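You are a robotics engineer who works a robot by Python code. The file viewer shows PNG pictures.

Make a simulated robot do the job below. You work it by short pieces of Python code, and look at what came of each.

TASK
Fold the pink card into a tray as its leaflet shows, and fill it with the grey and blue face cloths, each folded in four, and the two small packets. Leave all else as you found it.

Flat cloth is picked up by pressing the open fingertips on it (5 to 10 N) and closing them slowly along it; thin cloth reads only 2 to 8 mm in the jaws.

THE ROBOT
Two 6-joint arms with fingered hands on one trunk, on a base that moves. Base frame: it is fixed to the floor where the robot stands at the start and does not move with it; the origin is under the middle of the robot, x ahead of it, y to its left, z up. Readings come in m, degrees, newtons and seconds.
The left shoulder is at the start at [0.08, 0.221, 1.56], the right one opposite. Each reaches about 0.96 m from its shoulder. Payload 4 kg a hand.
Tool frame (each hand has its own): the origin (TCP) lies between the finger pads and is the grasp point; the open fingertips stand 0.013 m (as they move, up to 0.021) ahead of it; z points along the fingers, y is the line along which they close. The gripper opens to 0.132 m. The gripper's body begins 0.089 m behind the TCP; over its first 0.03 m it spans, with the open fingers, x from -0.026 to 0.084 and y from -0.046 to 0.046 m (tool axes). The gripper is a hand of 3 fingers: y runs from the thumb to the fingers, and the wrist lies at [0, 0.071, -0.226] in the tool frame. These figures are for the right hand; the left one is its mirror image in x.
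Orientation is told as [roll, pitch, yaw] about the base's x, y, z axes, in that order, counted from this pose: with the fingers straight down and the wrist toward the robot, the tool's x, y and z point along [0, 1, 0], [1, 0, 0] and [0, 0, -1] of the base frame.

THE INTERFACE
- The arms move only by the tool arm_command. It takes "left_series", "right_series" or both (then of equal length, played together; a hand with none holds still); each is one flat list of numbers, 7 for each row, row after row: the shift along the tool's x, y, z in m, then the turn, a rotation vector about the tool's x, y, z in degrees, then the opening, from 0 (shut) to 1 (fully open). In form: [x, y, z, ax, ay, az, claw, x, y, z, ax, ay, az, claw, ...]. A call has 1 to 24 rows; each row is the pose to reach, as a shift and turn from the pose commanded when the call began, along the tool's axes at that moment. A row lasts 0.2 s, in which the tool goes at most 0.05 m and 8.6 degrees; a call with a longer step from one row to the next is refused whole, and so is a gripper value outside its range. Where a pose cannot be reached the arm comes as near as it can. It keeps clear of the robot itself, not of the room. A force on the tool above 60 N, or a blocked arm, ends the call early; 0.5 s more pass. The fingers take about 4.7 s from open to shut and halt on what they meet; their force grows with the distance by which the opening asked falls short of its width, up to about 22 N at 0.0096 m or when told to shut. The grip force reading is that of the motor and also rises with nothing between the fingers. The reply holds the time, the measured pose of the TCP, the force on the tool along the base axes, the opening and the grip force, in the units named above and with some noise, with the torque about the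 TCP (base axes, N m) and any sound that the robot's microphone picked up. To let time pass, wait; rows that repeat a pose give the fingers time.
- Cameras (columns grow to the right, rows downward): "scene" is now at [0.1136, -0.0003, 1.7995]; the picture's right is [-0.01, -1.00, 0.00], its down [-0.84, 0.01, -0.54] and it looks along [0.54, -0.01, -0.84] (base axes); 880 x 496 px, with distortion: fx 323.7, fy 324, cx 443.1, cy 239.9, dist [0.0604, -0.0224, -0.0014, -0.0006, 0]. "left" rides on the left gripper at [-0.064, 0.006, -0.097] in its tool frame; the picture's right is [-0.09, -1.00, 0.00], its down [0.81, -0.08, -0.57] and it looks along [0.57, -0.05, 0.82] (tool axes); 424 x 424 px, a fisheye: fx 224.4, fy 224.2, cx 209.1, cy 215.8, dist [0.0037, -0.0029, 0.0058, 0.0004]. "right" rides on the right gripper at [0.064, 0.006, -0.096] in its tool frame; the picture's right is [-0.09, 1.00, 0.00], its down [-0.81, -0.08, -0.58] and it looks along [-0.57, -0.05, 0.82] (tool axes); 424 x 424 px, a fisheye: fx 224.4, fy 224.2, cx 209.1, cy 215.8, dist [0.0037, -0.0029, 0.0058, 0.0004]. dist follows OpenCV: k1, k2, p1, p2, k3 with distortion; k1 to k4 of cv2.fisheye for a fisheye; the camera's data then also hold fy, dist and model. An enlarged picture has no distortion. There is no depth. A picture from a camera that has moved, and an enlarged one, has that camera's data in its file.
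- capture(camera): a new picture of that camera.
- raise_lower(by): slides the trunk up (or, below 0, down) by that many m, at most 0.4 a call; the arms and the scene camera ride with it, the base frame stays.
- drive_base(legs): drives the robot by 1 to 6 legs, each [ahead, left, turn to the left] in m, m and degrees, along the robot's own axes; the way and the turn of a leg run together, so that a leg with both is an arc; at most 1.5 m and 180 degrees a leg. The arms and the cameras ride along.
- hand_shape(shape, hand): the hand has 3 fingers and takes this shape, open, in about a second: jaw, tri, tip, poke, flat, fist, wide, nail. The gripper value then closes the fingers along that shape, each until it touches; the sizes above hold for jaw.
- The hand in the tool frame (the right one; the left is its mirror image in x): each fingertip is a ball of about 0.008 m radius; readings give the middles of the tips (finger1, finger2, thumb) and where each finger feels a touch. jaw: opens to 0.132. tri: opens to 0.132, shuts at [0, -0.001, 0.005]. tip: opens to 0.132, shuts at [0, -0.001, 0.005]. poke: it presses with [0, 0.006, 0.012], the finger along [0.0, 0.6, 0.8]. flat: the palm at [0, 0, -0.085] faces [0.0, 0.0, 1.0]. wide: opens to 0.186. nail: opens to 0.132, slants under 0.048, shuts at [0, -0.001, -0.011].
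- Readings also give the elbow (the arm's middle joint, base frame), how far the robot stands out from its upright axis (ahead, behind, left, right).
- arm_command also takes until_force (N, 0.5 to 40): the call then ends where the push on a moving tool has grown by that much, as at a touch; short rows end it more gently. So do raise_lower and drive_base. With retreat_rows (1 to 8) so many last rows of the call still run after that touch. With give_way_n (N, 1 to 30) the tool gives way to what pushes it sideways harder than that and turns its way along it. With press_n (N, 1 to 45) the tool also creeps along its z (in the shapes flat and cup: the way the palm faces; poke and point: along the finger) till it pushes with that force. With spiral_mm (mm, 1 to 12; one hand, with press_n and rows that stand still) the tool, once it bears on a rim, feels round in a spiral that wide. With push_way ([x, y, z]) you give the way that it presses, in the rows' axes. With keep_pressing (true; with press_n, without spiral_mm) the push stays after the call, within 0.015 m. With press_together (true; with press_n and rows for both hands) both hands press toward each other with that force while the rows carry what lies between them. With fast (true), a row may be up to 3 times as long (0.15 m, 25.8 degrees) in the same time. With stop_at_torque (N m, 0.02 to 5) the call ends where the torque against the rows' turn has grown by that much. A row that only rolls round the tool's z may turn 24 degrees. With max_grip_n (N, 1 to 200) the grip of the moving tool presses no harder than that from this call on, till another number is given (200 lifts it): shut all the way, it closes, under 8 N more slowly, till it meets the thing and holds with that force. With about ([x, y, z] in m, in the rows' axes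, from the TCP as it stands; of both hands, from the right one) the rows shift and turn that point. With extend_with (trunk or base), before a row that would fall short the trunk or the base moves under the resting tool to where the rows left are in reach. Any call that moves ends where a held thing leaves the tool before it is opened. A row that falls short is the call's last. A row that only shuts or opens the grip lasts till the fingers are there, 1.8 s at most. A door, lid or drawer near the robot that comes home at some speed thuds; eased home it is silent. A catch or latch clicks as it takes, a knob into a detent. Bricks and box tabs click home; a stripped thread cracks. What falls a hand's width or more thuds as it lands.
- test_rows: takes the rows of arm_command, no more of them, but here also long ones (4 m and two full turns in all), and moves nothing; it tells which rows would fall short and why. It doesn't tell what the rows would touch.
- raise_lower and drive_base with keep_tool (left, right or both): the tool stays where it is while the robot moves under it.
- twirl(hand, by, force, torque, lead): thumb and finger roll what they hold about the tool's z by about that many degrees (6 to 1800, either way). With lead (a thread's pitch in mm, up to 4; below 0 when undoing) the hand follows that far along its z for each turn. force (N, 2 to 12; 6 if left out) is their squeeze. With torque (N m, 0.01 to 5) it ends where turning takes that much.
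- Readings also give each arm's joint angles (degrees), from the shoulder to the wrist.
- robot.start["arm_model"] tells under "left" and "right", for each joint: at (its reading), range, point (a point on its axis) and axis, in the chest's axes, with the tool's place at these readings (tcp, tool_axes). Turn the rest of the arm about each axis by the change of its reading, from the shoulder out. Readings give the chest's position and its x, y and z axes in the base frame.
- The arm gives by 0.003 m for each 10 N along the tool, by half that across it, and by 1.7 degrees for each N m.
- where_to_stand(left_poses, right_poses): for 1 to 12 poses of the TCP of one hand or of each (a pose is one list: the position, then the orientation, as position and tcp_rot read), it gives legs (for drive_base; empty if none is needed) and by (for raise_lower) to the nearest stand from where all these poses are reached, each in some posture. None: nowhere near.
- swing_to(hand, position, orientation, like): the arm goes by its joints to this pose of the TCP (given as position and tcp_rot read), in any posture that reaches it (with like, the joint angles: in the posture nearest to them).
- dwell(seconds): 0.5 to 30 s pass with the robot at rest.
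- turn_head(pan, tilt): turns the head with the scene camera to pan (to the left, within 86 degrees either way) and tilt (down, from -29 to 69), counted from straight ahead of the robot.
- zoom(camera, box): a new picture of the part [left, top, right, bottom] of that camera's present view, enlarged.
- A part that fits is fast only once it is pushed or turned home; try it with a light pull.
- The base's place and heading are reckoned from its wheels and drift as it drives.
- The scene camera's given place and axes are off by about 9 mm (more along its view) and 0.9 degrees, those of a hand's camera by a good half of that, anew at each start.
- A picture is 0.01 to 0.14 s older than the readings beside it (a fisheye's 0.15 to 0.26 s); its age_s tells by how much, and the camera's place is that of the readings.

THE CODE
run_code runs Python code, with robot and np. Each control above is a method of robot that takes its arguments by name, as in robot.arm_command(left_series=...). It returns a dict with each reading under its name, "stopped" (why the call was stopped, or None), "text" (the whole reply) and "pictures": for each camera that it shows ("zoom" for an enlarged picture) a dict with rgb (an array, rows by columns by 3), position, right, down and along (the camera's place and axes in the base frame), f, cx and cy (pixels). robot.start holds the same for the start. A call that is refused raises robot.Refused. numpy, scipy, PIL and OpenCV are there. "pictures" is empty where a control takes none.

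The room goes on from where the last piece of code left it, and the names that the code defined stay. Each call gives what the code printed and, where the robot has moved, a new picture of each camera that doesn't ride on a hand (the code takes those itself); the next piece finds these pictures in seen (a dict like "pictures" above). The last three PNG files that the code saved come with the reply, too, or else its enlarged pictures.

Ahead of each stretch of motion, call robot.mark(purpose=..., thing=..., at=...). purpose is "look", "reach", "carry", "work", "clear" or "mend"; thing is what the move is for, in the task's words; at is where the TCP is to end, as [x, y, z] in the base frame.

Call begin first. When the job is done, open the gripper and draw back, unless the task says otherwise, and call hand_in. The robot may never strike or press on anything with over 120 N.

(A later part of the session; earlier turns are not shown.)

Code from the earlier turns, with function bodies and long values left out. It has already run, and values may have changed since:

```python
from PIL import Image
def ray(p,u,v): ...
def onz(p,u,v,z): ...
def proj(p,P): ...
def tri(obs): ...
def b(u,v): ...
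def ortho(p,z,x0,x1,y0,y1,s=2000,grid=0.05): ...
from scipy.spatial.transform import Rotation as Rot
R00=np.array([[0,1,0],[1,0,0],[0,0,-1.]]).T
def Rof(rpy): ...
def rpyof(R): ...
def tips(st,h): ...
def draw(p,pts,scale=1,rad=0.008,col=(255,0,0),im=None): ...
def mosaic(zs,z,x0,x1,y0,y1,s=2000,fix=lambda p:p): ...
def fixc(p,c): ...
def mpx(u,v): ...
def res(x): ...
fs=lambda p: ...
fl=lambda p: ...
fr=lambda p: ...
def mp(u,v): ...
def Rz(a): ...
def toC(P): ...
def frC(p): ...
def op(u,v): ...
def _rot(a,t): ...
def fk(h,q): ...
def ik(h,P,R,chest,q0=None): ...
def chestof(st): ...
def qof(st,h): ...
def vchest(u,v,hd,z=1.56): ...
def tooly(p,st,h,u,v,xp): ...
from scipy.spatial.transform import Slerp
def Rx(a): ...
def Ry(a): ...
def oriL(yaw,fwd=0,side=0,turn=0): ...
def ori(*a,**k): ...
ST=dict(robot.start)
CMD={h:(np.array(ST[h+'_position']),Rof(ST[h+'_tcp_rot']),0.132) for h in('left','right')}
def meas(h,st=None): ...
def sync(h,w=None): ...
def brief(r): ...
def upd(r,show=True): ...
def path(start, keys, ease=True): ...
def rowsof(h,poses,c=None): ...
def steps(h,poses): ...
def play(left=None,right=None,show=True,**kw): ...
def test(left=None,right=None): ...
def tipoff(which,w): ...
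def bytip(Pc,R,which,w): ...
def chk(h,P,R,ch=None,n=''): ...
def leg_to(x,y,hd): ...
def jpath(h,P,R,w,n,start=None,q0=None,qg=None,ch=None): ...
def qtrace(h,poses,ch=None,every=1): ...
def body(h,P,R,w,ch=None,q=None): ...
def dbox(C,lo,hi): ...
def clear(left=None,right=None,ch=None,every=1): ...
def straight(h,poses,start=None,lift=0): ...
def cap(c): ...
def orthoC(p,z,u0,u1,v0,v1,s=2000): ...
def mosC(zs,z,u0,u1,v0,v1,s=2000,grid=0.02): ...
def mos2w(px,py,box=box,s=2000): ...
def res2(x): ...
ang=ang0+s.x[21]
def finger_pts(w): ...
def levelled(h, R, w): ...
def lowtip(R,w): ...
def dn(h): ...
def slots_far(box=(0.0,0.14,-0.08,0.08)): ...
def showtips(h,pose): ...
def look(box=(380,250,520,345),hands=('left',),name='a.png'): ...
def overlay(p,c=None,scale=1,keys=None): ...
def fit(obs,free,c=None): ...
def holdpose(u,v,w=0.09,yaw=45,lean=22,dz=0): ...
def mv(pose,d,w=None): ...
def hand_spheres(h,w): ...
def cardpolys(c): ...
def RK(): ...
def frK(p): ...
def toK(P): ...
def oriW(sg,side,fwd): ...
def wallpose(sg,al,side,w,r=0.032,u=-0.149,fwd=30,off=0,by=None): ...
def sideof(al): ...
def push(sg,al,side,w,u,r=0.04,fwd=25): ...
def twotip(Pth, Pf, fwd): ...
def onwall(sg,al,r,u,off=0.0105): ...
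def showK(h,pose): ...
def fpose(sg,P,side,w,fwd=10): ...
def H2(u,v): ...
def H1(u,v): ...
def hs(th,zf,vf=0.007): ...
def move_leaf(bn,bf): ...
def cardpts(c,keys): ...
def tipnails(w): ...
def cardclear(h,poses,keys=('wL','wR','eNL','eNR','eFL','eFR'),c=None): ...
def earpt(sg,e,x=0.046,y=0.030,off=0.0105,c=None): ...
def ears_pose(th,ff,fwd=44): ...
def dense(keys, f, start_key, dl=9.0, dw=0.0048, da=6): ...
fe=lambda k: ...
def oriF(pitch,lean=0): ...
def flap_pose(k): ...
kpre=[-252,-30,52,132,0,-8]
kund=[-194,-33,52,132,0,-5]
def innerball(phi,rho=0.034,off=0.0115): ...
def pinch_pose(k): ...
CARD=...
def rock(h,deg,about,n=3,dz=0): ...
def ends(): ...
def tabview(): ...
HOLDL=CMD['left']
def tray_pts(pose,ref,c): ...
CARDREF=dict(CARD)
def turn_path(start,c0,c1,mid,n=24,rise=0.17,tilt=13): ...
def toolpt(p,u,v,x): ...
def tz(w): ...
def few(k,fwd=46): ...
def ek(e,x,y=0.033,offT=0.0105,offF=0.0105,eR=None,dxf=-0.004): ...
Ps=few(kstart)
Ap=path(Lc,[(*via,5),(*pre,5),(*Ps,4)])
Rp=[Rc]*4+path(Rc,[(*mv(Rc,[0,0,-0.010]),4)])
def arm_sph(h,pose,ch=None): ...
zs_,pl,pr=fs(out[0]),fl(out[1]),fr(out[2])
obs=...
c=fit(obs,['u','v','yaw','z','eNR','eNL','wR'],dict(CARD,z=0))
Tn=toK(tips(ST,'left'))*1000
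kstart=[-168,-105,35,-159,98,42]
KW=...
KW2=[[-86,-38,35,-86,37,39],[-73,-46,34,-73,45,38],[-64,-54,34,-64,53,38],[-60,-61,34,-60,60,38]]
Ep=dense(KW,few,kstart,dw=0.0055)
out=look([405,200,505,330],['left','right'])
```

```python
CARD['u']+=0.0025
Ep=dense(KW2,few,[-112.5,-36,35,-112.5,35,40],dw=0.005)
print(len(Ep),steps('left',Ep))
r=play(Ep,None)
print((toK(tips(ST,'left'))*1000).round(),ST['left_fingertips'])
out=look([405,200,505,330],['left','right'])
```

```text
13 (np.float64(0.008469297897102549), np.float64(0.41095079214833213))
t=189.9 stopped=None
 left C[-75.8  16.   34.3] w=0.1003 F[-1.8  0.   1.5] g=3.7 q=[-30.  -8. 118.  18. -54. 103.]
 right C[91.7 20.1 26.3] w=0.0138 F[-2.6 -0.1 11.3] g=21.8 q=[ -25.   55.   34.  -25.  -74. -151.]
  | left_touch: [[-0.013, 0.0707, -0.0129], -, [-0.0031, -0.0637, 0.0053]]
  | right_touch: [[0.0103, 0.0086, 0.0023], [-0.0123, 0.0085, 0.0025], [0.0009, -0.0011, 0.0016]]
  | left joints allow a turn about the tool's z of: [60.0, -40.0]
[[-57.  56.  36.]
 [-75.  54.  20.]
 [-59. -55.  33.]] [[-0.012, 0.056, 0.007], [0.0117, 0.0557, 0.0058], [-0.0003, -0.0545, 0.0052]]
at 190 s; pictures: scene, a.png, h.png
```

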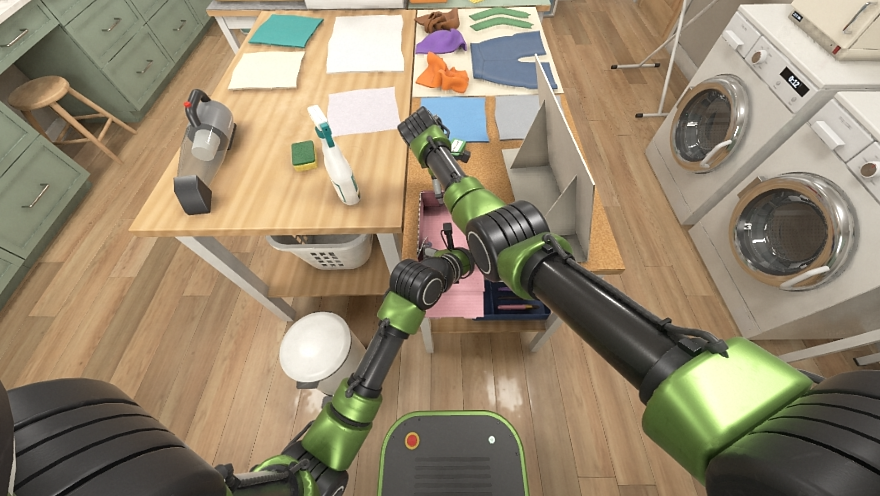

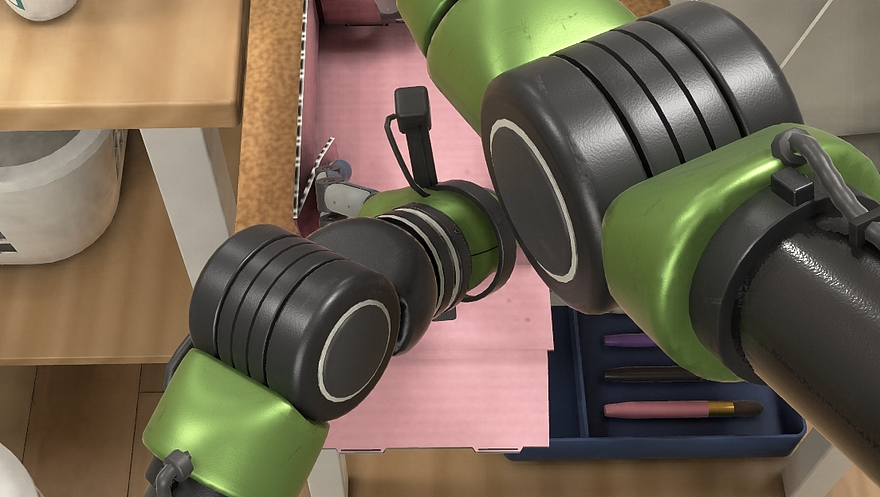

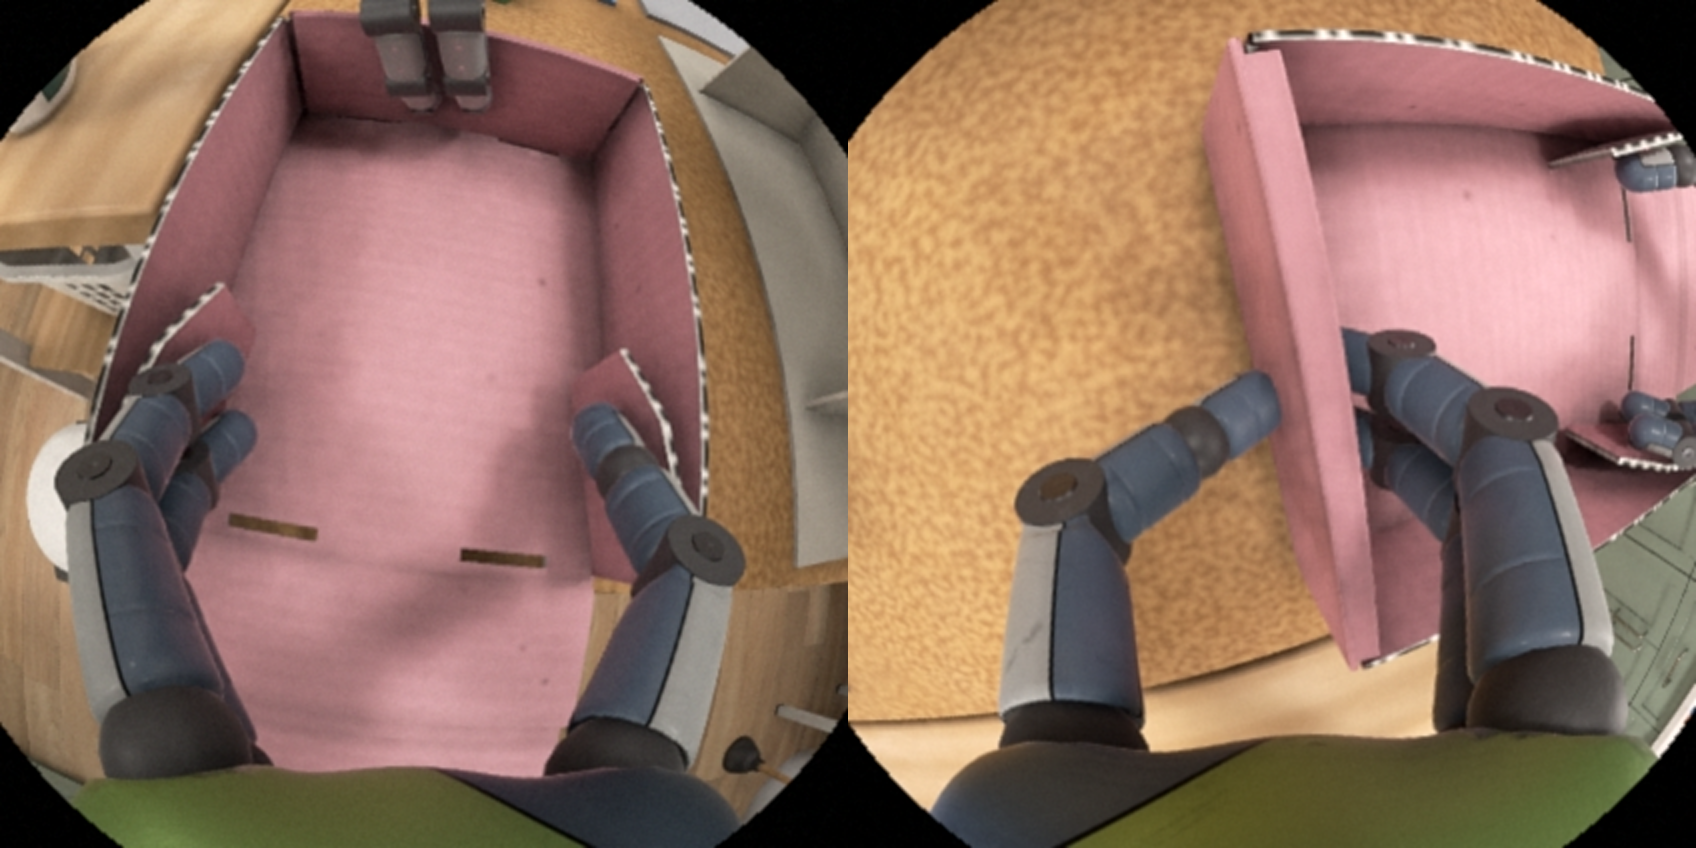

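```python
KB=[[-70,-48,35,-70,47,39],[-88,-44,38,-88,43,42],[-112,-44,46,-112,43,50],[-128,-44,54,-128,43,58]]
Ep=dense(KB,few,KW2[-1],dl=12,dw=0.005)
Rc=CMD['right'];Ro=path(Rc,[(*mv(Rc,[0,0,0.008])[:2],0.008,2),(*mv(Rc,[-0.002,0,0.02])[:2],0.04,5)],ease=False)
Rp=[Rc]*(len(Ep)-2)+Ro
print(len(Ep),len(Rp))
BR=arm_sph('right',Rc);print([int(1000*(np.linalg.norm(B[:,None,:3]-BR[None,:,:3],axis=2)-B[:,None,3]-BR[None,:,3]).min()) for B in(arm_sph('left',p) for p in Ep)])
showK('right',Ro[-1]);showK('left',Ep[-1])
robot.mark(purpose='clear',thing='pink card',at=[float(x) for x in Ep[-1][0]+[0,0,0.186]])
r=play(Ep,Rp)
out=look([405,200,505,330],['left','right'])
```

```text
11 16
[54, 55, 55, 55, 55, 56, 56, 56, 56, 54, 52]
[array([124.,  -0.,  30.]), array([69., -5., 46.]), array([70., 18., 40.])] 0.04
[array([-128.,  -44.,   54.]), array([-144.,   40.,   40.]), array([-128.,   43.,   58.])] 0.0693
t=194.7 stopped=None
 left C[-143.9   16.4   53.9] w=0.0690 F[-0.8  0.5  1.4] g=0.0 q=[-38. -16. 129.   9. -53. 115.]
 right C[88.9 20.8 39.7] w=0.0400 F[-0.9 -0.1  0.4] g=0.0 q=[ -25.   53.   40.  -25.  -78. -153.]
  | left joints allow a turn about the tool's z of: [80.0, -30.0]
  | right joints allow a turn about the tool's z of: [20.0, -10.0]
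at 195 s; pictures: scene, a.png, h.png
```

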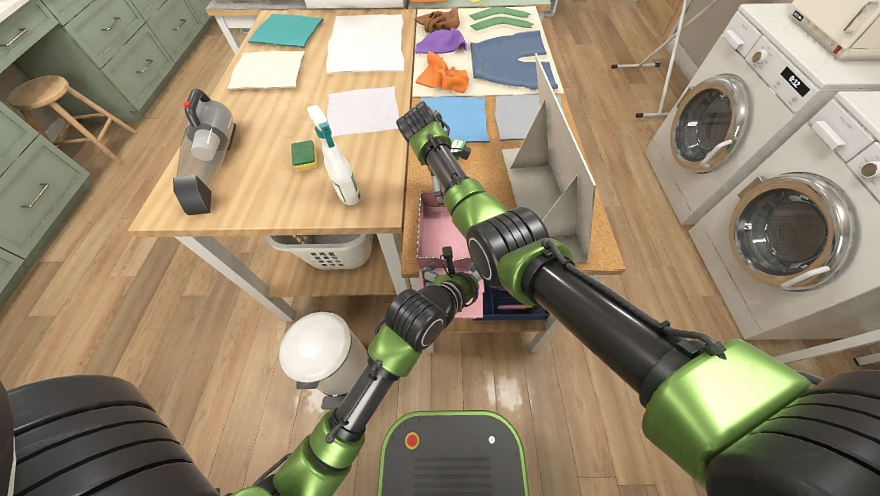

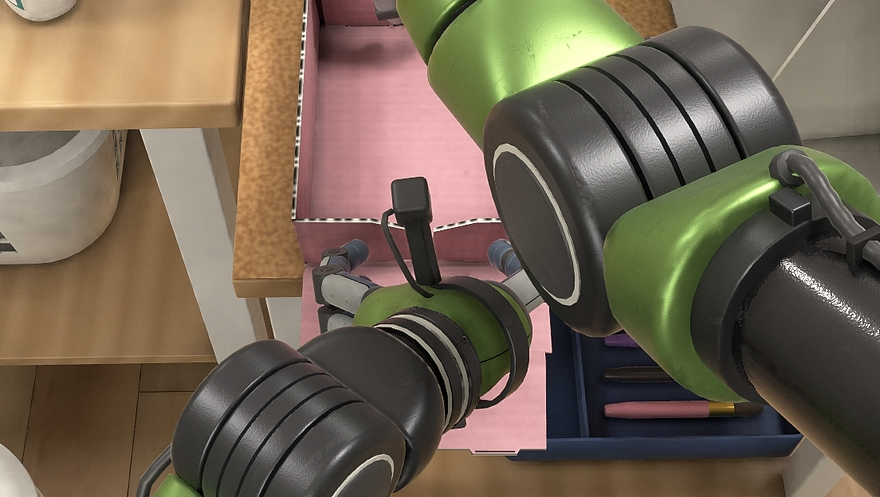

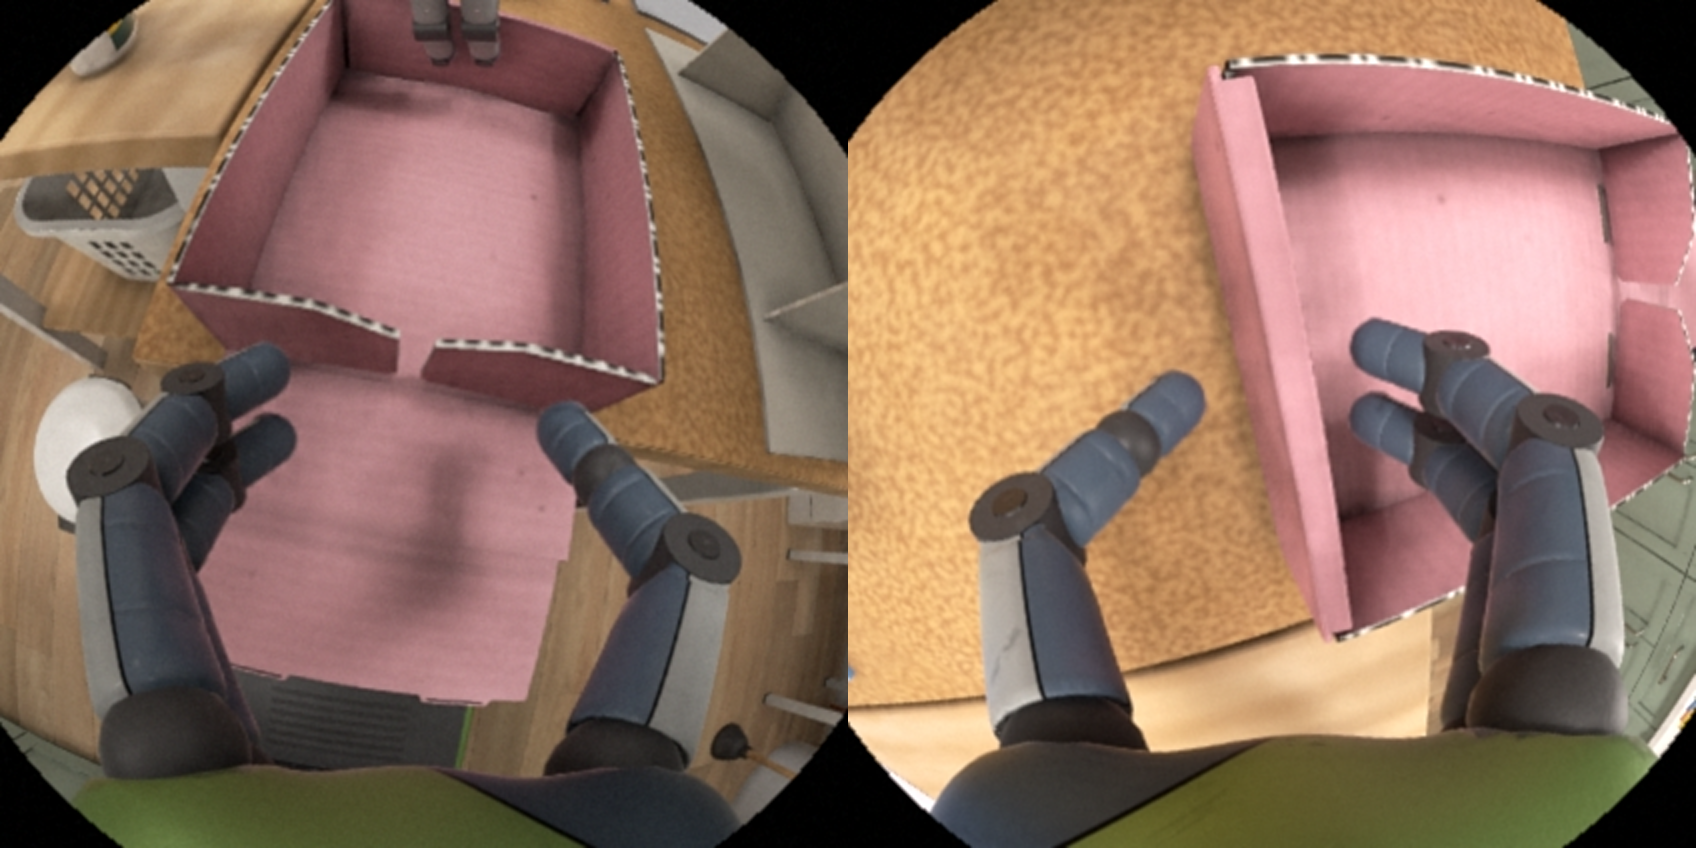

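```python
zs_,pl,pr=fs(out[0]),fl(out[1]),fr(out[2])
CARD.update(eNL=88,eNR=88,wL=89,wR=89)
obs=[(zs_,'iN',2,546,449),(pl,'iN',2,*H1(526,698)),(pr,'slots',2,*H2(1603,213)),(pr,'slots',3,*H2(1611,360)),(pl,'eNL',1,*H1(174,287)),(pl,'eNR',1,*H1(657,379)),(pl,'eNL',3,*H1(398,333)),(pl,'eNR',3,*H1(438,344))]
c=fit(obs,['u','v','yaw','eNR','eNL']);CARD.update(c)
r=upd(robot.raise_lower(by=0.186));sync('left',0.0693);sync('right',0.04)
out=look([395,190,505,310],['left','right'])
Image.fromarray(np.hstack([overlay(fl(out[1]),scale=2),overlay(fr(out[2]),scale=2)])).save('h.png')
```

```text
{'u': np.float64(-13.6), 'v': np.float64(17.0), 'yaw': np.float64(-0.5), 'eNR': np.float64(91.1), 'eNL': np.float64(91.9)} [ 1.3 -0.5 -1.6 -0.7 -1.  -2.5 -1.1 -2.4 -1.5  0.  -1.4  0.9 -2.5 -0.4 -0.4 -0.1]
t=197.4 stopped=None
 left C[-143.4   16.4  239.4] w=0.0690 F[-1.2  1.1  1.4] g=0.1 q=[-38. -16. 129.   9. -53. 115.]
 right C[ 89.7  20.3 225.2] w=0.0400 F[-1.   0.4  0.2] g=0.1 q=[ -25.   53.   40.  -25.  -78. -153.]
at 197 s; pictures: scene, a.png, h.png
```

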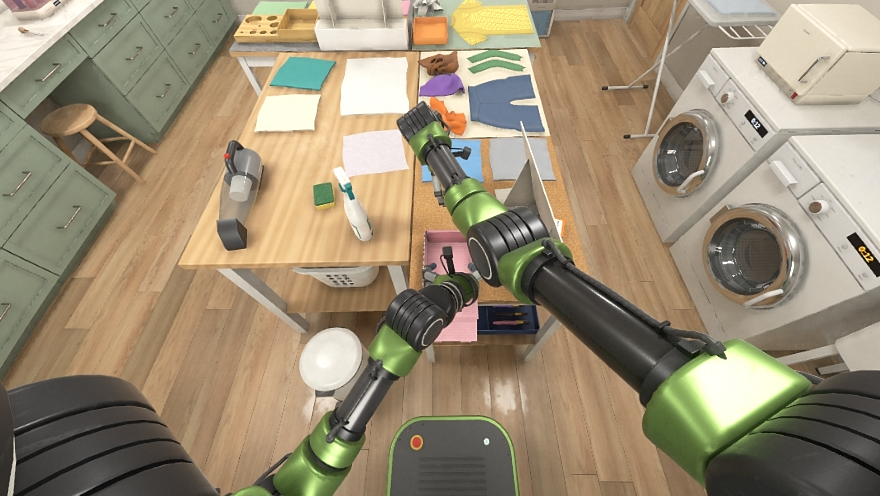

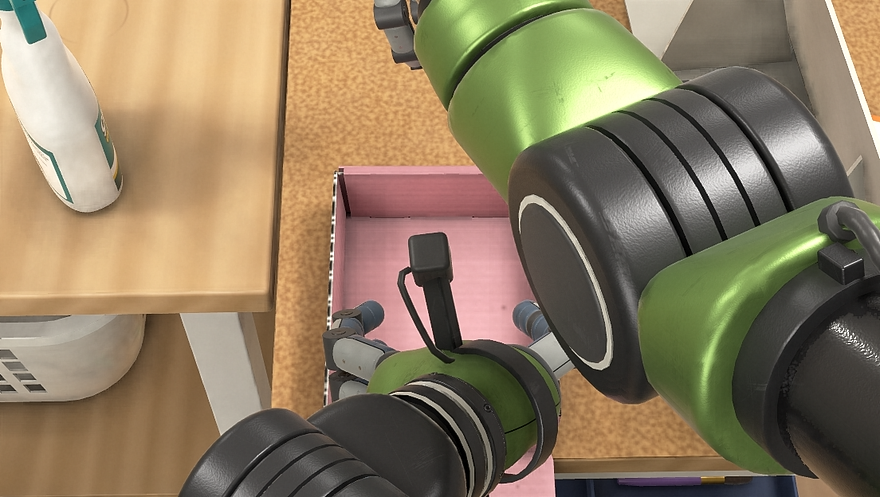

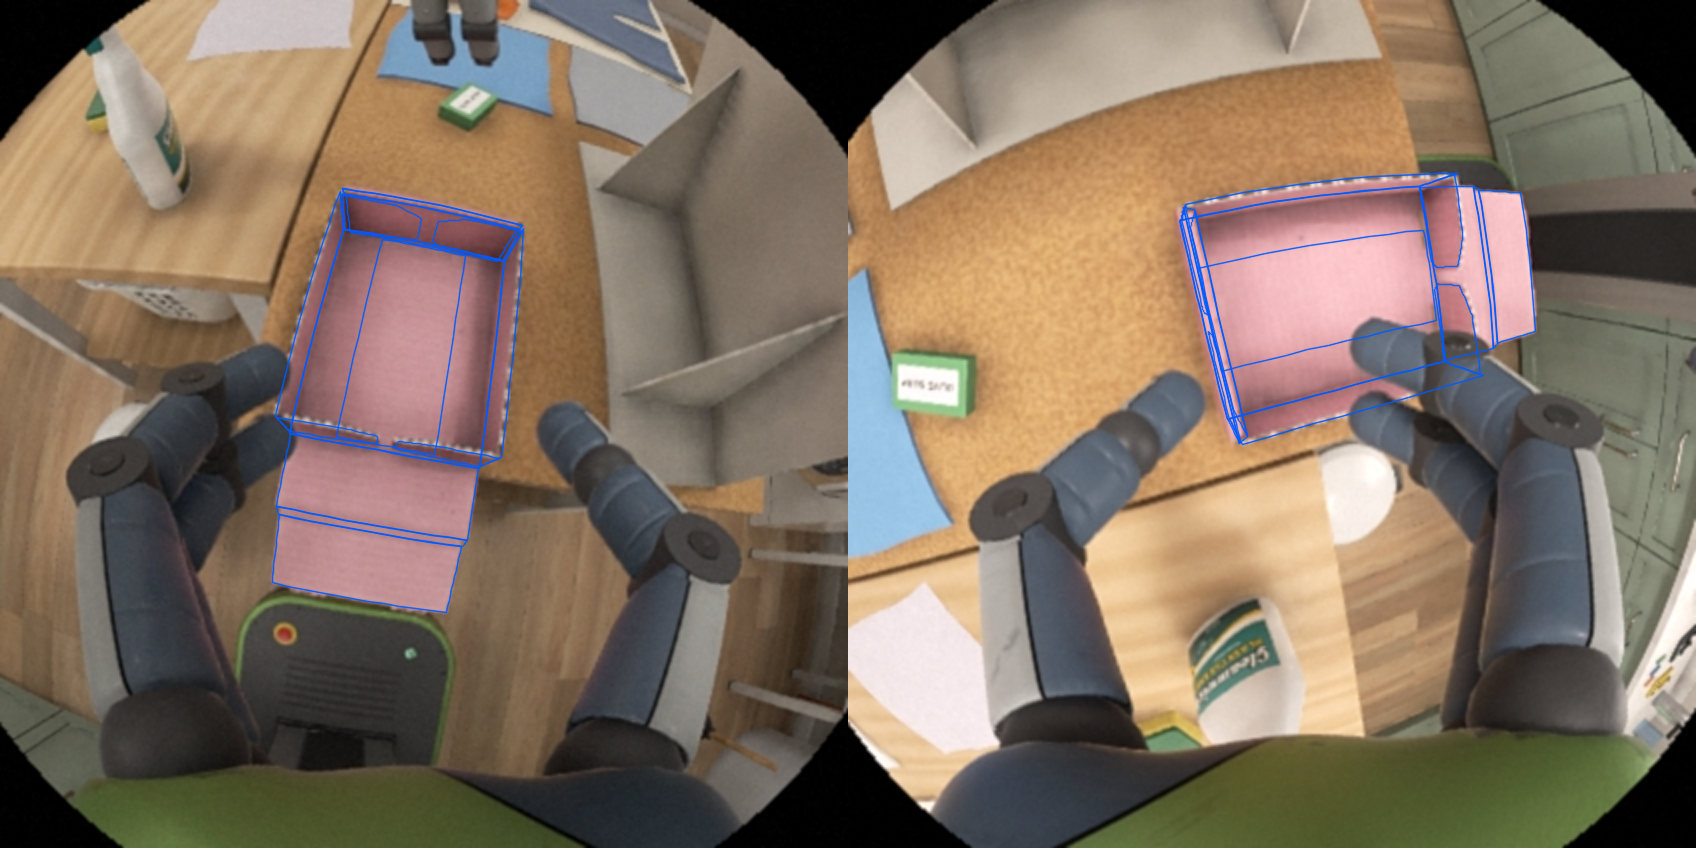

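```python
old=dict(CARDREF);
def rekey(pose,c0,c1):
    A=Rz(ang+c0['yaw']);B=Rz(ang+c1['yaw']);return frC([c1['u'],c1['v'],0])+B@A.T@(pose[0]-frC([c0['u'],c0['v'],0])),B@A.T@pose[1],pose[2]
Hh=rekey(HOLDL,old,CARD);Hh=(Hh[0]+[0,0,0.009],Hh[1],0.072);showK('left',Hh)
Lc=CMD['left'];Rc=CMD['right']
sl=lambda A,B,t:Slerp([0,1],Rot.from_matrix([A,B]))(t).as_matrix()
Lp=path(Lc,[(frC([-0.135,0.11,0.19]),sl(Lc[1],Hh[1],0.15),0.072,7),(frC([-0.09,0.14,0.15]),sl(Lc[1],Hh[1],0.45),0.072,7),(frC([-0.01,0.05,0.125]),sl(Lc[1],Hh[1],0.85),0.072,9),(*mv(Hh,[0,-0.003,0.07]),5),(*Hh,6)])
Pk=flap_pose(kpre);Pv=flap_pose([-275,50,52,132,0,-25])
V1=(frC([-0.03,-0.06,0.24]),Rz(ang)@Ry(-18)@Rz(95)@R00,0.08)
V2=(frC([-0.21,-0.06,0.16]),Rz(ang)@Ry(-42)@Rz(25)@R00,0.12)
Rp=path(Rc,[(*V1,11),(*V2,11),(*Pv,7),(*Pk,5)])
print(len(Lp),len(Rp),steps('left',Lp),steps('right',Rp))
def both(Lp,Rp,ch=None):
    n=max(len(Lp),len(Rp));o=[]
    for i in range(n):
        A=arm_sph('left',Lp[min(i,len(Lp)-1)],ch);B=arm_sph('right',Rp[min(i,len(Rp)-1)],ch)
        o.append(int(1000*(np.linalg.norm(A[:,None,:3]-B[None,:,:3],axis=2)-A[:,None,3]-B[None,:,3]).min()))
    print('arm-arm',o)
both(Lp,Rp);clear(Lp,Rp,every=3)
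cardclear('left',Lp,('wL','wR','eNL','eNR','oF','iF'));cardclear('right',Rp,('wL','wR','eNL','eNR','oN','iN'))
test(Lp,Rp)
```

```text
[array([ 40., -96.,  45.]), array([ 30., -13.,  13.]), array([ 53., -11.,  19.])] 0.072
34 34 (np.float64(0.026218308444278093), np.float64(1.6382783344314202)) (np.float64(0.03820987387576335), np.float64(8.263462704195199))
arm-arm [46, 53, 65, 76, 87, 98, 107, 114, 118, 113, 109, 106, 102, 98, 92, 85, 79, 76, 79, 87, 100, 108, 119, 116, 100, 96, 108, 125, 139, 148, 158, 167, 173, 171]
i | L leaf table spray ikerr q5 | R leaf table spray ikerr q5 | hands
[[   0  200  218  265    0  -53  172  211  166    0  -79   46]
 [   3  250  195  235    0  -54  146  223  219    0  -90   77]
 [   6  283  173  211    0  -58  120  228  240    0  -99  107]
 [   9  302  153  188    0  -65  100  225  257    0 -108  114]
 [  12  317  138  162    0  -71   94  223  277    3 -116  102]
 [  15  310  126  142    0  -75  112  195  299   20 -116   85]
 [  18  276  112  129    0  -75  147  170  321   16 -116   79]
 [  21  233  103  125    0  -74  199  169  352    0 -114  108]
 [  24  179   92  115    0  -69  254  171  390    0  -96  108]
 [  27  140   77  124    0  -65  310  169  423    0  -77  136]
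 [  30  132   46  123    0  -62  310  158  419    0  -67  168]
 [  33  125    8  121    0  -59  300  137  398    0  -60  191]]
left card clearance [157, 148, 140, 134, 130, 126, 123, 119, 113, 106, 99, 93, 88, 84, 81, 79, 78, 77, 66, 55, 45, 37, 34, 39, 56, 50, 42, 38, 34, 31, 20, 11, 6, 5]
right card clearance [163, 161, 160, 160, 161, 163, 166, 168, 168, 168, 169, 171, 168, 161, 152, 142, 134, 129, 126, 128, 123, 107, 93, 84, 86, 102, 84, 70, 59, 48, 39, 33, 30, 31]
left [0.026 1.638]
right [0.038 8.263]
right hand would fall short: row 10, 11, 12, 13, 14, 15, 16, 17, 18, 21, 22, 23, 24 (row 10: joint 5 at its end (1 is at the shoulder); short by 0.024 m and 11.0 degrees; another posture of the arm reaches the last pose; with extend_with the robot looks for a place from which the rows are in reach)
left fingertips at the last pose, as now bent (base frame): [[0.745, 0.385, 0.864], [0.721, 0.388, 0.858], [0.714, 0.307, 0.889]]
right fingertips at the last pose, as now bent (base frame): [[0.422, 0.471, 0.777], [0.417, 0.448, 0.777], [0.384, 0.467, 0.733]]
at 197 s; pictures: scene
```

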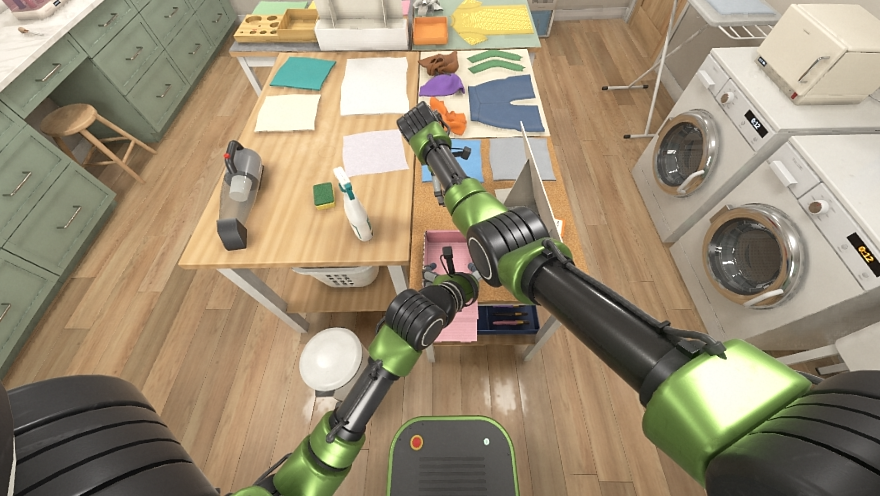

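```python
qv,e=ik('right',Pv[0],Pv[1],chestof(ST),np.array([-40,-10,110,10,-70,30.]));print(qv.round(),e)
J=jpath('right',*Pv,30,qg=qv)
Rp=path(Rc,[(*J[i],3) for i in range(2,27,3)]+[(*Pv,3),(*Pk,5)])
Lp=path(Lc,[(frC([-0.135,0.11,0.19]),sl(Lc[1],Hh[1],0.15),0.072,7),(frC([-0.09,0.14,0.15]),sl(Lc[1],Hh[1],0.45),0.072,8),(frC([-0.01,0.05,0.125]),sl(Lc[1],Hh[1],0.85),0.072,9),(*mv(Hh,[0,-0.003,0.07]),5),(*Hh,6)])
print(len(Lp),len(Rp),steps('left',Lp),steps('right',Rp))
qtrace('right',Rp,every=4)
both(Lp,Rp);clear(Lp,Rp,every=3)
cardclear('right',Rp,('wL','wR','eNL','eNR','oN','iN'))
test(Lp,Rp)
```

```text
[-75. -24. 100. -12. -73.  79.] 6.78758045197842e-08
35 35 (np.float64(0.02620839019548482), np.float64(1.6370065986189435)) (np.float64(0.03460927956691835), np.float64(6.538157945893786))
0 [ 82.  33. 215.] [ -26.   54.   37.  -25.  -76. -149.] 0.0 wr [ 76.  89. 445.]
4 [ 19. 125. 143.] [ -32.   44.   45.  -23.  -76. -119.] 0.0 wr [  6. 133. 379.]
8 [-50. 199.  83.] [-39.  32.  54. -21. -75. -86.] 0.0 wr [-82. 161. 315.]
12 [-115.  233.   43.] [-46.  21.  63. -19. -75. -54.] 0.0 wr [-174.  166.  262.]
16 [-176.  225.   18.] [-53.  10.  72. -18. -75. -21.] 0.0 wr [-264.  149.  223.]
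20 [-231.  179.    2.] [-60.  -1.  81. -16. -74.  12.] 0.0 wr [-347.  113.  197.]
24 [-284.  100.   -6.] [-68. -12.  90. -14. -74.  44.] 0.0 wr [-417.   62.  186.]
28 [-335.    1.   -5.] [-74. -24. 100. -12. -73.  75.] 0.0 wr [-471.   -4.  188.]
32 [-331.    0.  -47.] [-73. -20.  90. -12. -67.  79.] 0.0 wr [-465.    1.  148.]
34 [-315.   11.  -85.] [-70. -15.  79. -13. -60.  77.] 0.0 wr [-449.   13.  109.]
arm-arm [47, 45, 39, 33, 23, 10, -4, -18, -38, -57, -58, -57, -82, -61, -44, -15, 17, 24, 27, 32, 38, 45, 53, 58, 67, 80, 96, 118, 135, 137, 141, 149, 160, 172, 171]
i | L leaf table spray ikerr q5 | R leaf table spray ikerr q5 | hands
[[  0 200 218 265   0 -53 185 198 145   0 -76  48]
 [  3 250 194 234   0 -54 214 144  96   0 -76  33]
 [  6 283 173 211   0 -58 223  90  75   0 -75  -4]
 [  9 300 155 191   0 -64 241  62 106   0 -75 -58]
 [ 12 314 142 169   0 -69 263  45 165   0 -75 -82]
 [ 15 316 130 148   0 -74 286  42 217   0 -75 -15]
 [ 18 289 116 131   0 -75 309  84 247   0 -74  27]
 [ 21 248 106 135   0 -74 329 108 280   0 -74  46]
 [ 24 201  95 113   0 -71 345 122 332   0 -74  77]
 [ 27 144  83 125   0 -66 323 154 396   0 -73 128]
 [ 30 135  58 123   0 -64 310 165 425   0 -72 152]
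 [ 33 126  17 121   0 -60 301 144 406   0 -63 183]
 [ 34 125   8 121   0 -59 300 137 398   0 -60 191]]
right card clearance [149, 123, 99, 78, 60, 50, 51, 54, 55, 55, 53, 51, 51, 53, 59, 55, 50, 45, 38, 33, 38, 48, 60, 60, 42, 39, 44, 52, 60, 62, 57, 48, 34, 27, 31]
left [0.026 1.637]
right [0.035 6.538]
left hand would fall short: row 11 (row 11: the arm would meet the other arm; short by 0.014 m and 3.0 degrees; another posture of the arm reaches the last pose; with extend_with the robot looks for a place from which the rows are in reach)
right hand would fall short: row 6, 7, 8, 9, 10, 11, 21, 22, 23, 24 (row 6: the arm would meet the other arm; short by 0.024 m and 5.0 degrees; another posture of the arm reaches the last pose; with extend_with the robot looks for a place from which the rows are in reach)
left fingertips at the last pose, as now bent (base frame): [[0.745, 0.385, 0.864], [0.721, 0.388, 0.858], [0.714, 0.307, 0.889]]
right fingertips at the last pose, as now bent (base frame): [[0.422, 0.471, 0.777], [0.417, 0.448, 0.777], [0.384, 0.467, 0.733]]
at 197 s; pictures: scene
```

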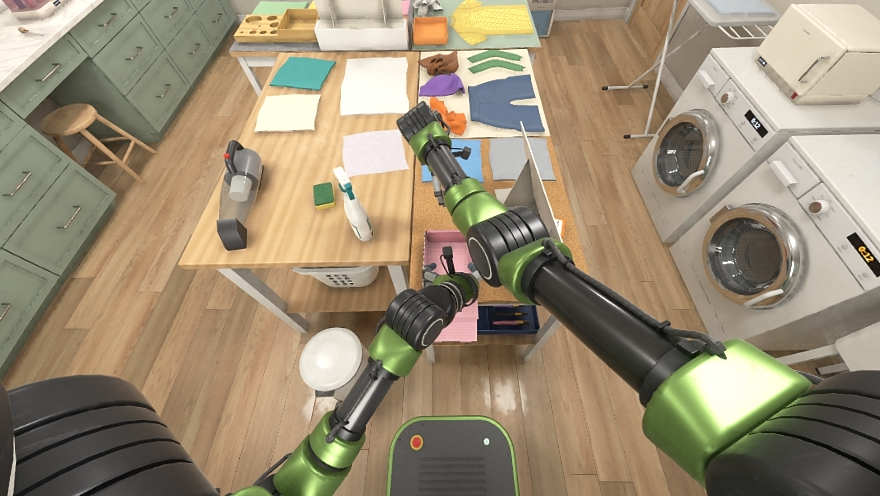

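```python
for k in (kpre,[-255,20,52,132,0,-12],[-262,40,48,132,0,-20],[-245,-30,52,132,0,-8],kund):
    p=flap_pose(k);print(k,robot.test_rows(right_series=rowsof('right',[ (frC([-0.05,-0.05,0.2]),Rz(ang)@Ry(-30)@Rz(90)@R00,0.1),(frC([-0.22,-0.05,0.08]),Rz(ang)@Ry(-48)@Rz(10)@R00,0.1),p]),left_series=rowsof('left',[Lp[10],Lp[25],Hh]))['text'].split('\n')[:2])
Pv=flap_pose([-252,45,52,132,0,-20])
V1=(frC([0.01,-0.02,0.19]),Rz(ang)@Ry(-24)@Rz(105)@R00,0.075)
V2=(frC([-0.15,-0.05,0.11]),Rz(ang)@Ry(-42)@Rz(35)@R00,0.115)
Rp=path(Rc,[(*V1,12),(*V2,10),(*Pv,8),(*Pk,5)])
print(len(Lp),len(Rp),steps('left',Lp),steps('right',Rp))
qtrace('right',Rp,every=4)
both(Lp,Rp);clear(Lp,Rp,every=3)
cardclear('right',Rp,('wL','wR','eNL','eNR','oN','iN'))
test(Lp,Rp)
```

```text
[-252, -30, 52, 132, 0, -8] ['right hand would fall short: row 3 (row 3: joint 6 at its end (1 is at the shoulder); short by 0.065 m and 117.0 degrees; another posture of the arm reaches the last pose; with extend_with the robot looks for a place from which the rows are in reach)', 'left fingertips at the last pose, as now bent (base frame): [[0.745, 0.385, 0.864], [0.721, 0.388, 0.858], [0.714, 0.307, 0.889]]']
[-255, 20, 52, 132, 0, -12] ['right hand would fall short: row 3 (row 3: joint 6 at its end (1 is at the shoulder); short by 0.053 m and 120.0 degrees; another posture of the arm reaches the last pose; with extend_with the robot looks for a place from which the rows are in reach)', 'left fingertips at the last pose, as now bent (base frame): [[0.745, 0.385, 0.864], [0.721, 0.388, 0.858], [0.714, 0.307, 0.889]]']
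[-262, 40, 48, 132, 0, -20] ['right hand would fall short: row 3 (row 3: joint 6 at its end (1 is at the shoulder); short by 0.053 m and 126.0 degrees; another posture of the arm reaches the last pose; with extend_with the robot looks for a place from which the rows are in reach)', 'left fingertips at the last pose, as now bent (base frame): [[0.745, 0.385, 0.864], [0.721, 0.388, 0.858], [0.714, 0.307, 0.889]]']
[-245, -30, 52, 132, 0, -8] ['right hand would fall short: row 3 (row 3: joint 6 at its end (1 is at the shoulder); short by 0.064 m and 117.0 degrees; another posture of the arm reaches the last pose; with extend_with the robot looks for a place from which the rows are in reach)', 'left fingertips at the last pose, as now bent (base frame): [[0.745, 0.385, 0.864], [0.721, 0.388, 0.858], [0.714, 0.307, 0.889]]']
[-194, -33, 52, 132, 0, -5] ['right hand would fall short: row 3 (row 3: joint 6 at its end (1 is at the shoulder); short by 0.062 m and 122.0 degrees; another posture of the arm reaches the last pose; with extend_with the robot looks for a place from which the rows are in reach)', 'left fingertips at the last pose, as now bent (base frame): [[0.745, 0.385, 0.864], [0.721, 0.388, 0.858], [0.714, 0.307, 0.889]]']
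35 35 (np.float64(0.02620839019548482), np.float64(1.6370065986189435)) (np.float64(0.033323186197603355), np.float64(7.389030187737415))
0 [ 89.  18. 225.] [ -25.   53.   41.  -26.  -77. -150.] 0.0 wr [ 77.  77. 454.]
4 [ 71.   3. 218.] [ -25.   38.   66.  -34.  -84. -127.] 0.0 wr [ 22.  51. 444.]
8 [ 40. -11. 204.] [ -27.   26.   81.  -44.  -90. -100.] 0.0 wr [-46.  42. 417.]
12 [  0. -22. 186.] [-30.  17.  90. -49. -99. -71.] 0.0 wr [-107.   44.  386.]
16 [-60. -34. 158.] [ -32.    7.   99.  -40. -108.  -41.] 0.0 wr [-165.   21.  363.]
20 [-134.  -47.  119.] [ -35.   -5.  107.  -26. -108.   -5.] 0.0 wr [-241.   -4.  326.]
24 [-227.  -39.   67.] [-46. -19. 110. -15. -95.  29.] 0.0 wr [-344.  -16.  271.]
28 [-312.   -4.    0.] [-68. -23. 100. -11. -76.  69.] 0.0 wr [-444.    0.  197.]
32 [-317.   10.  -61.] [-71. -18.  85. -13. -64.  76.] 0.0 wr [-451.   11.  133.]
34 [-315.   11.  -85.] [-70. -15.  79. -13. -60.  77.] 0.0 wr [-449.   13.  109.]
arm-arm [48, 54, 63, 74, 81, 87, 90, 90, 90, 87, 78, 71, 76, 72, 64, 55, 46, 40, 39, 43, 54, 70, 92, 109, 105, 98, 95, 103, 117, 129, 137, 147, 158, 170, 171]
i | L leaf table spray ikerr q5 | R leaf table spray ikerr q5 | hands
[[   0  200  218  265    0  -53  175  209  161    0  -77   49]
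 [   3  250  194  234    0  -54  158  209  192    0  -83   74]
 [   6  283  173  211    0  -58  151  199  203    0  -87   90]
 [   9  300  155  191    0  -64  144  182  211    0  -92   88]
 [  12  314  142  169    0  -69  141  169  220    0  -99   77]
 [  15  316  130  148    0  -74  145  149  241    0 -106   56]
 [  18  289  116  131    0  -75  148  109  268    0 -110   40]
 [  21  248  106  135    0  -74  177   91  305    0 -106   71]
 [  24  201   95  113    0  -71  237  118  349    0  -95  105]
 [  27  144   83  125    0  -66  285  139  393    0  -81  114]
 [  30  135   58  123    0  -64  295  140  402    0  -69  148]
 [  33  126   17  121    0  -60  299  137  398    0  -62  182]
 [  34  125    8  121    0  -59  300  137  398    0  -60  191]]
right card clearance [163, 160, 157, 153, 149, 145, 141, 137, 133, 129, 125, 121, 114, 106, 97, 86, 75, 64, 52, 48, 55, 63, 49, 31, 28, 50, 72, 59, 50, 40, 29, 21, 18, 25, 31]
left [0.026 1.637]
right [0.033 7.389]
right hand would fall short: row 21, 22, 23, 24 (row 21: joint 6 at its end (1 is at the shoulder); short by 0.009 m and 114.0 degrees; another posture of the arm reaches the last pose; with extend_with the robot looks for a place from which the rows are in reach)
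left fingertips at the last pose, as now bent (base frame): [[0.745, 0.385, 0.864], [0.721, 0.388, 0.858], [0.714, 0.307, 0.889]]
right fingertips at the last pose, as now bent (base frame): [[0.422, 0.471, 0.777], [0.417, 0.448, 0.777], [0.384, 0.467, 0.733]]
at 197 s; pictures: scene
```

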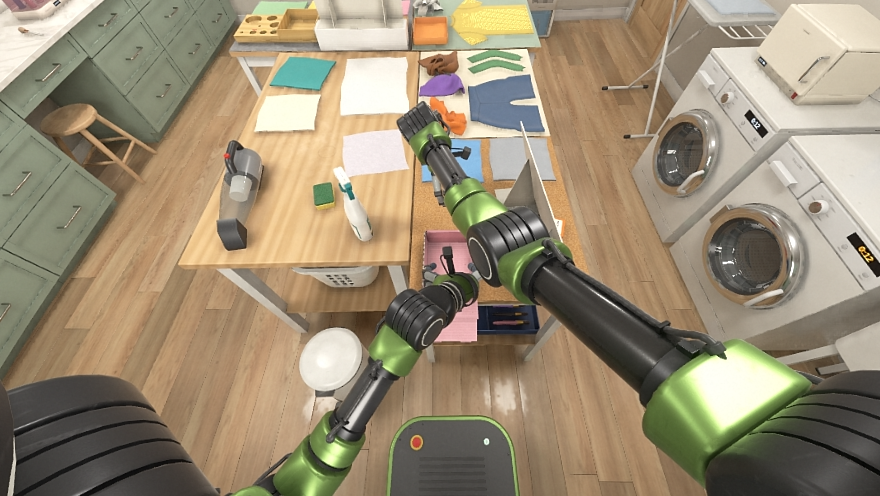

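```python
robot.mark(purpose='reach',thing='pink card',at=[float(x) for x in Pk[0]])
r=play(Lp,Rp)
print((toK(tips(ST,'left'))*1000).round());print((toK(tips(ST,'right'))*1000).round())
out=look([395,200,505,370],['left','right'])
Image.fromarray(np.hstack([overlay(fl(out[1]),scale=2),overlay(fr(out[2]),scale=2)])).save('h.png')
```

```text
t=201.7 stopped=None
 left C[-66.4 126.9 141.4] w=0.0710 F[-0.6 -0.   0.7] g=0.1 q=[ -1.  -5. 107.  52. -75.  82.]
 right C[-78.9 -37.8 150.5] w=0.0985 F[ 0.6 -0.6  1.2] g=0.0 q=[ -32.    4.  103.  -37. -109.  -33.]
  | left joints allow a turn about the tool's z of: [80.0, -70.0]
  | right joints allow a turn about the tool's z of: [20.0, -130.0]
t=206.2 stopped=None
 left C[ 25.9 -35.1  35.6] w=0.0710 F[-0.8 -1.1  0.6] g=0.0 q=[-16.  24.  52.  63. -59.  75.]
 right C[-314.8    9.8  -84.8] w=0.1300 F[ 0.3 -0.3  0.9] g=0.0 q=[-71. -16.  79. -13. -60.  78.]
  | left joints allow a turn about the tool's z of: [280.0, -50.0]
  | right joints allow a turn about the tool's z of: [50.0, -280.0]
[[ 54. -11.  19.]
 [ 31. -12.  15.]
 [ 40. -96.  46.]]
[[-251.    2.  -29.]
 [-252.  -21.  -30.]
 [-344.  -10. -146.]]
at 206 s; pictures: scene, a.png, h.png
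```

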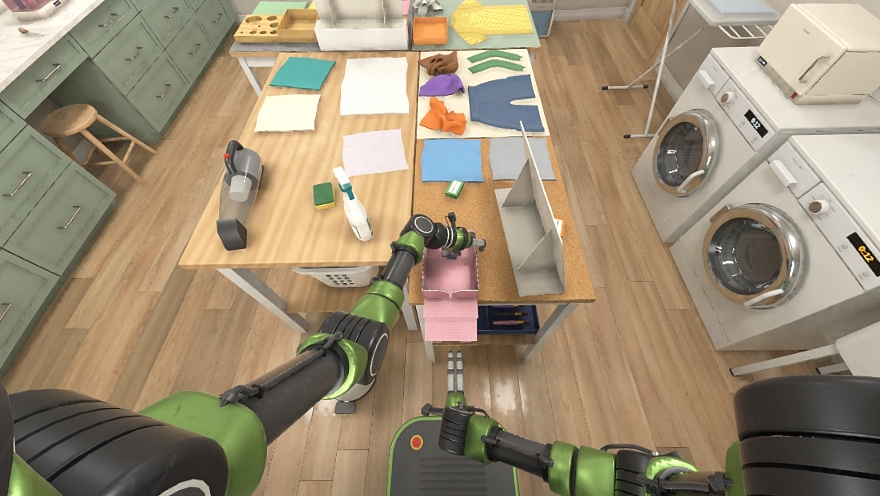

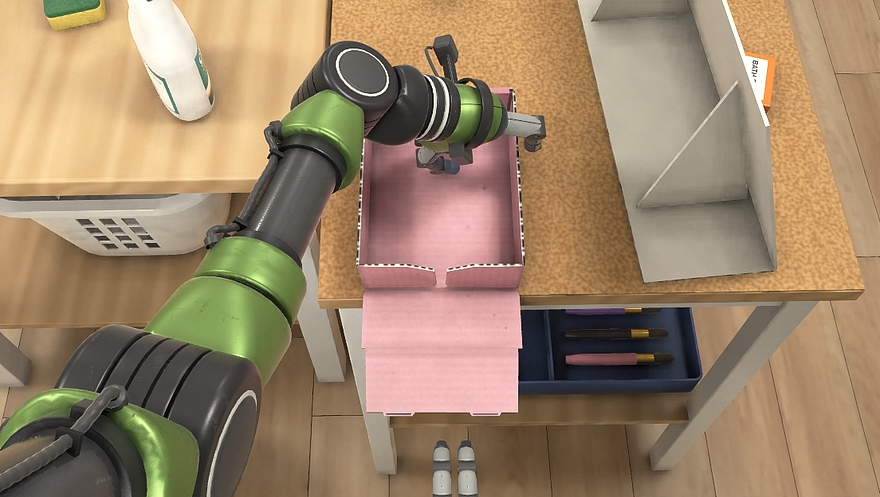

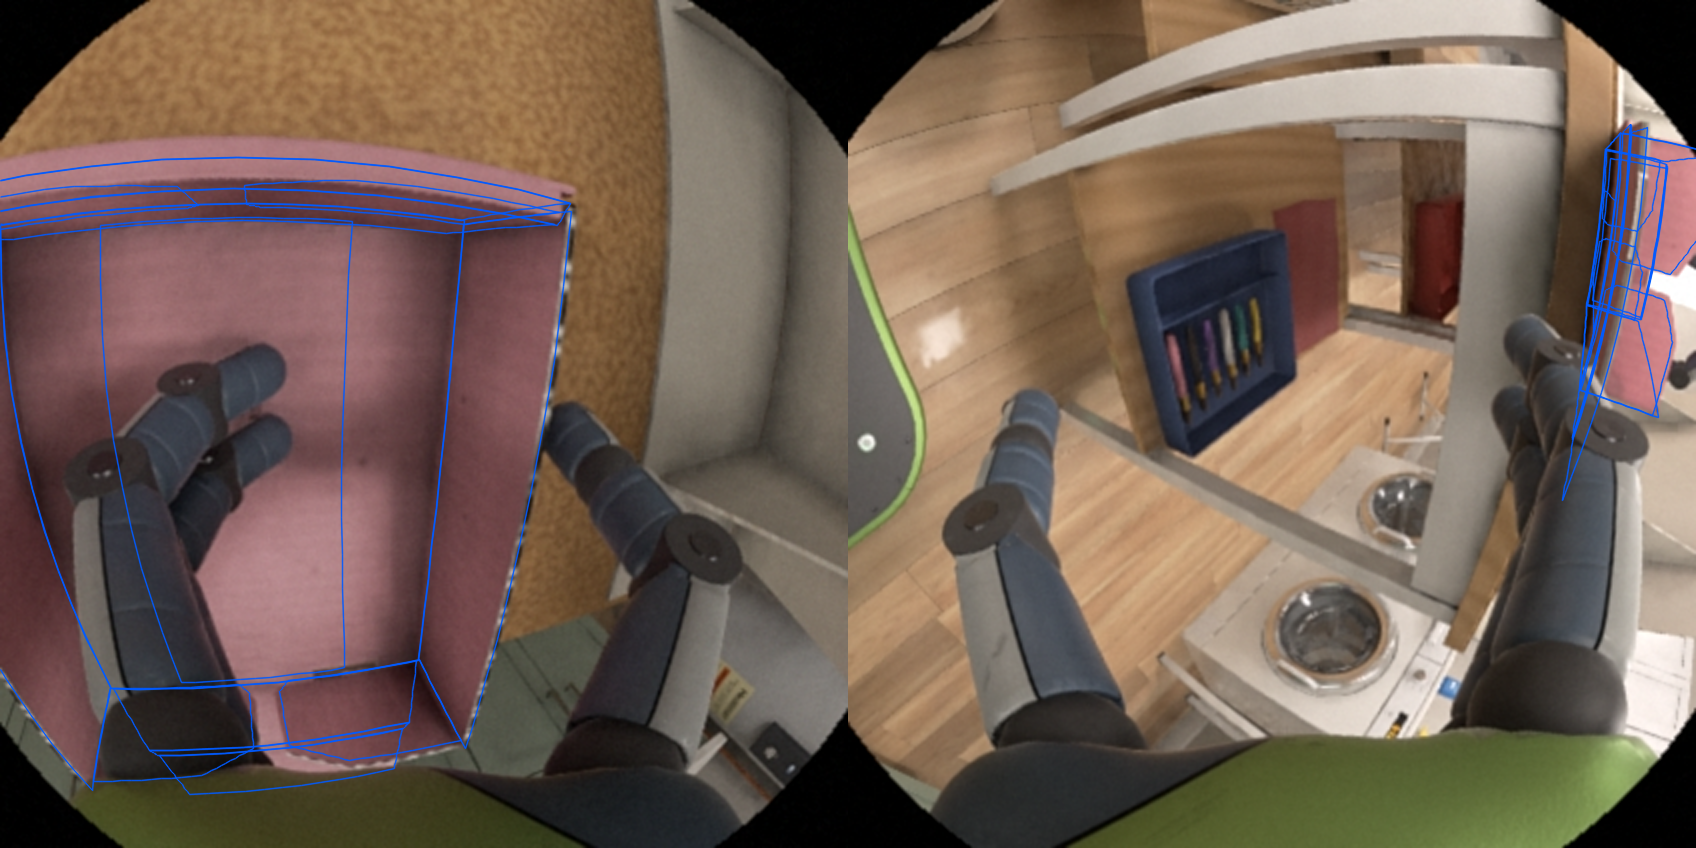

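```python
robot.mark(purpose='work',thing='pink card',at=[float(x) for x in Hh[0]-[0,0,0.009]])
r=play([CMD['left']]*9,None,press_n=15,push_way=dn('left'),keep_pressing=True);sync('left')
print((toK(tips(ST,'left'))*1000).round())
out=look([410,260,495,355],['left'])
zs_=fs(out[0]);Image.fromarray(overlay(zs_,scale=2)).save('a.png')
```

```text
t=208.3 stopped=None
 left C[ 26.8 -34.8  29.8] w=0.0705 F[-4.8  0.9 16.6] g=0.1 q=[-16.  26.  49.  63. -58.  74.]
 right C[-315.6   10.1  -84.6] w=0.1300 F[0.3 0.1 1.4] g=0.1 q=[-71. -16.  79. -13. -60.  78.]
  | left_mean force: [-2.04, 1.62, 12.12]
  | left_still pressing with: 15
  | left_touch: [-, [0.0157, 0.0447, 0.0144], -]
  | right_mean force: [0.31, -0.03, 1.2]
  | left joints allow a turn about the tool's z of: [60.0, -50.0]
[[ 54. -11.  14.]
 [ 31. -14.  10.]
 [ 41. -95.  40.]]
at 208 s; pictures: scene, h.png, a.png
```

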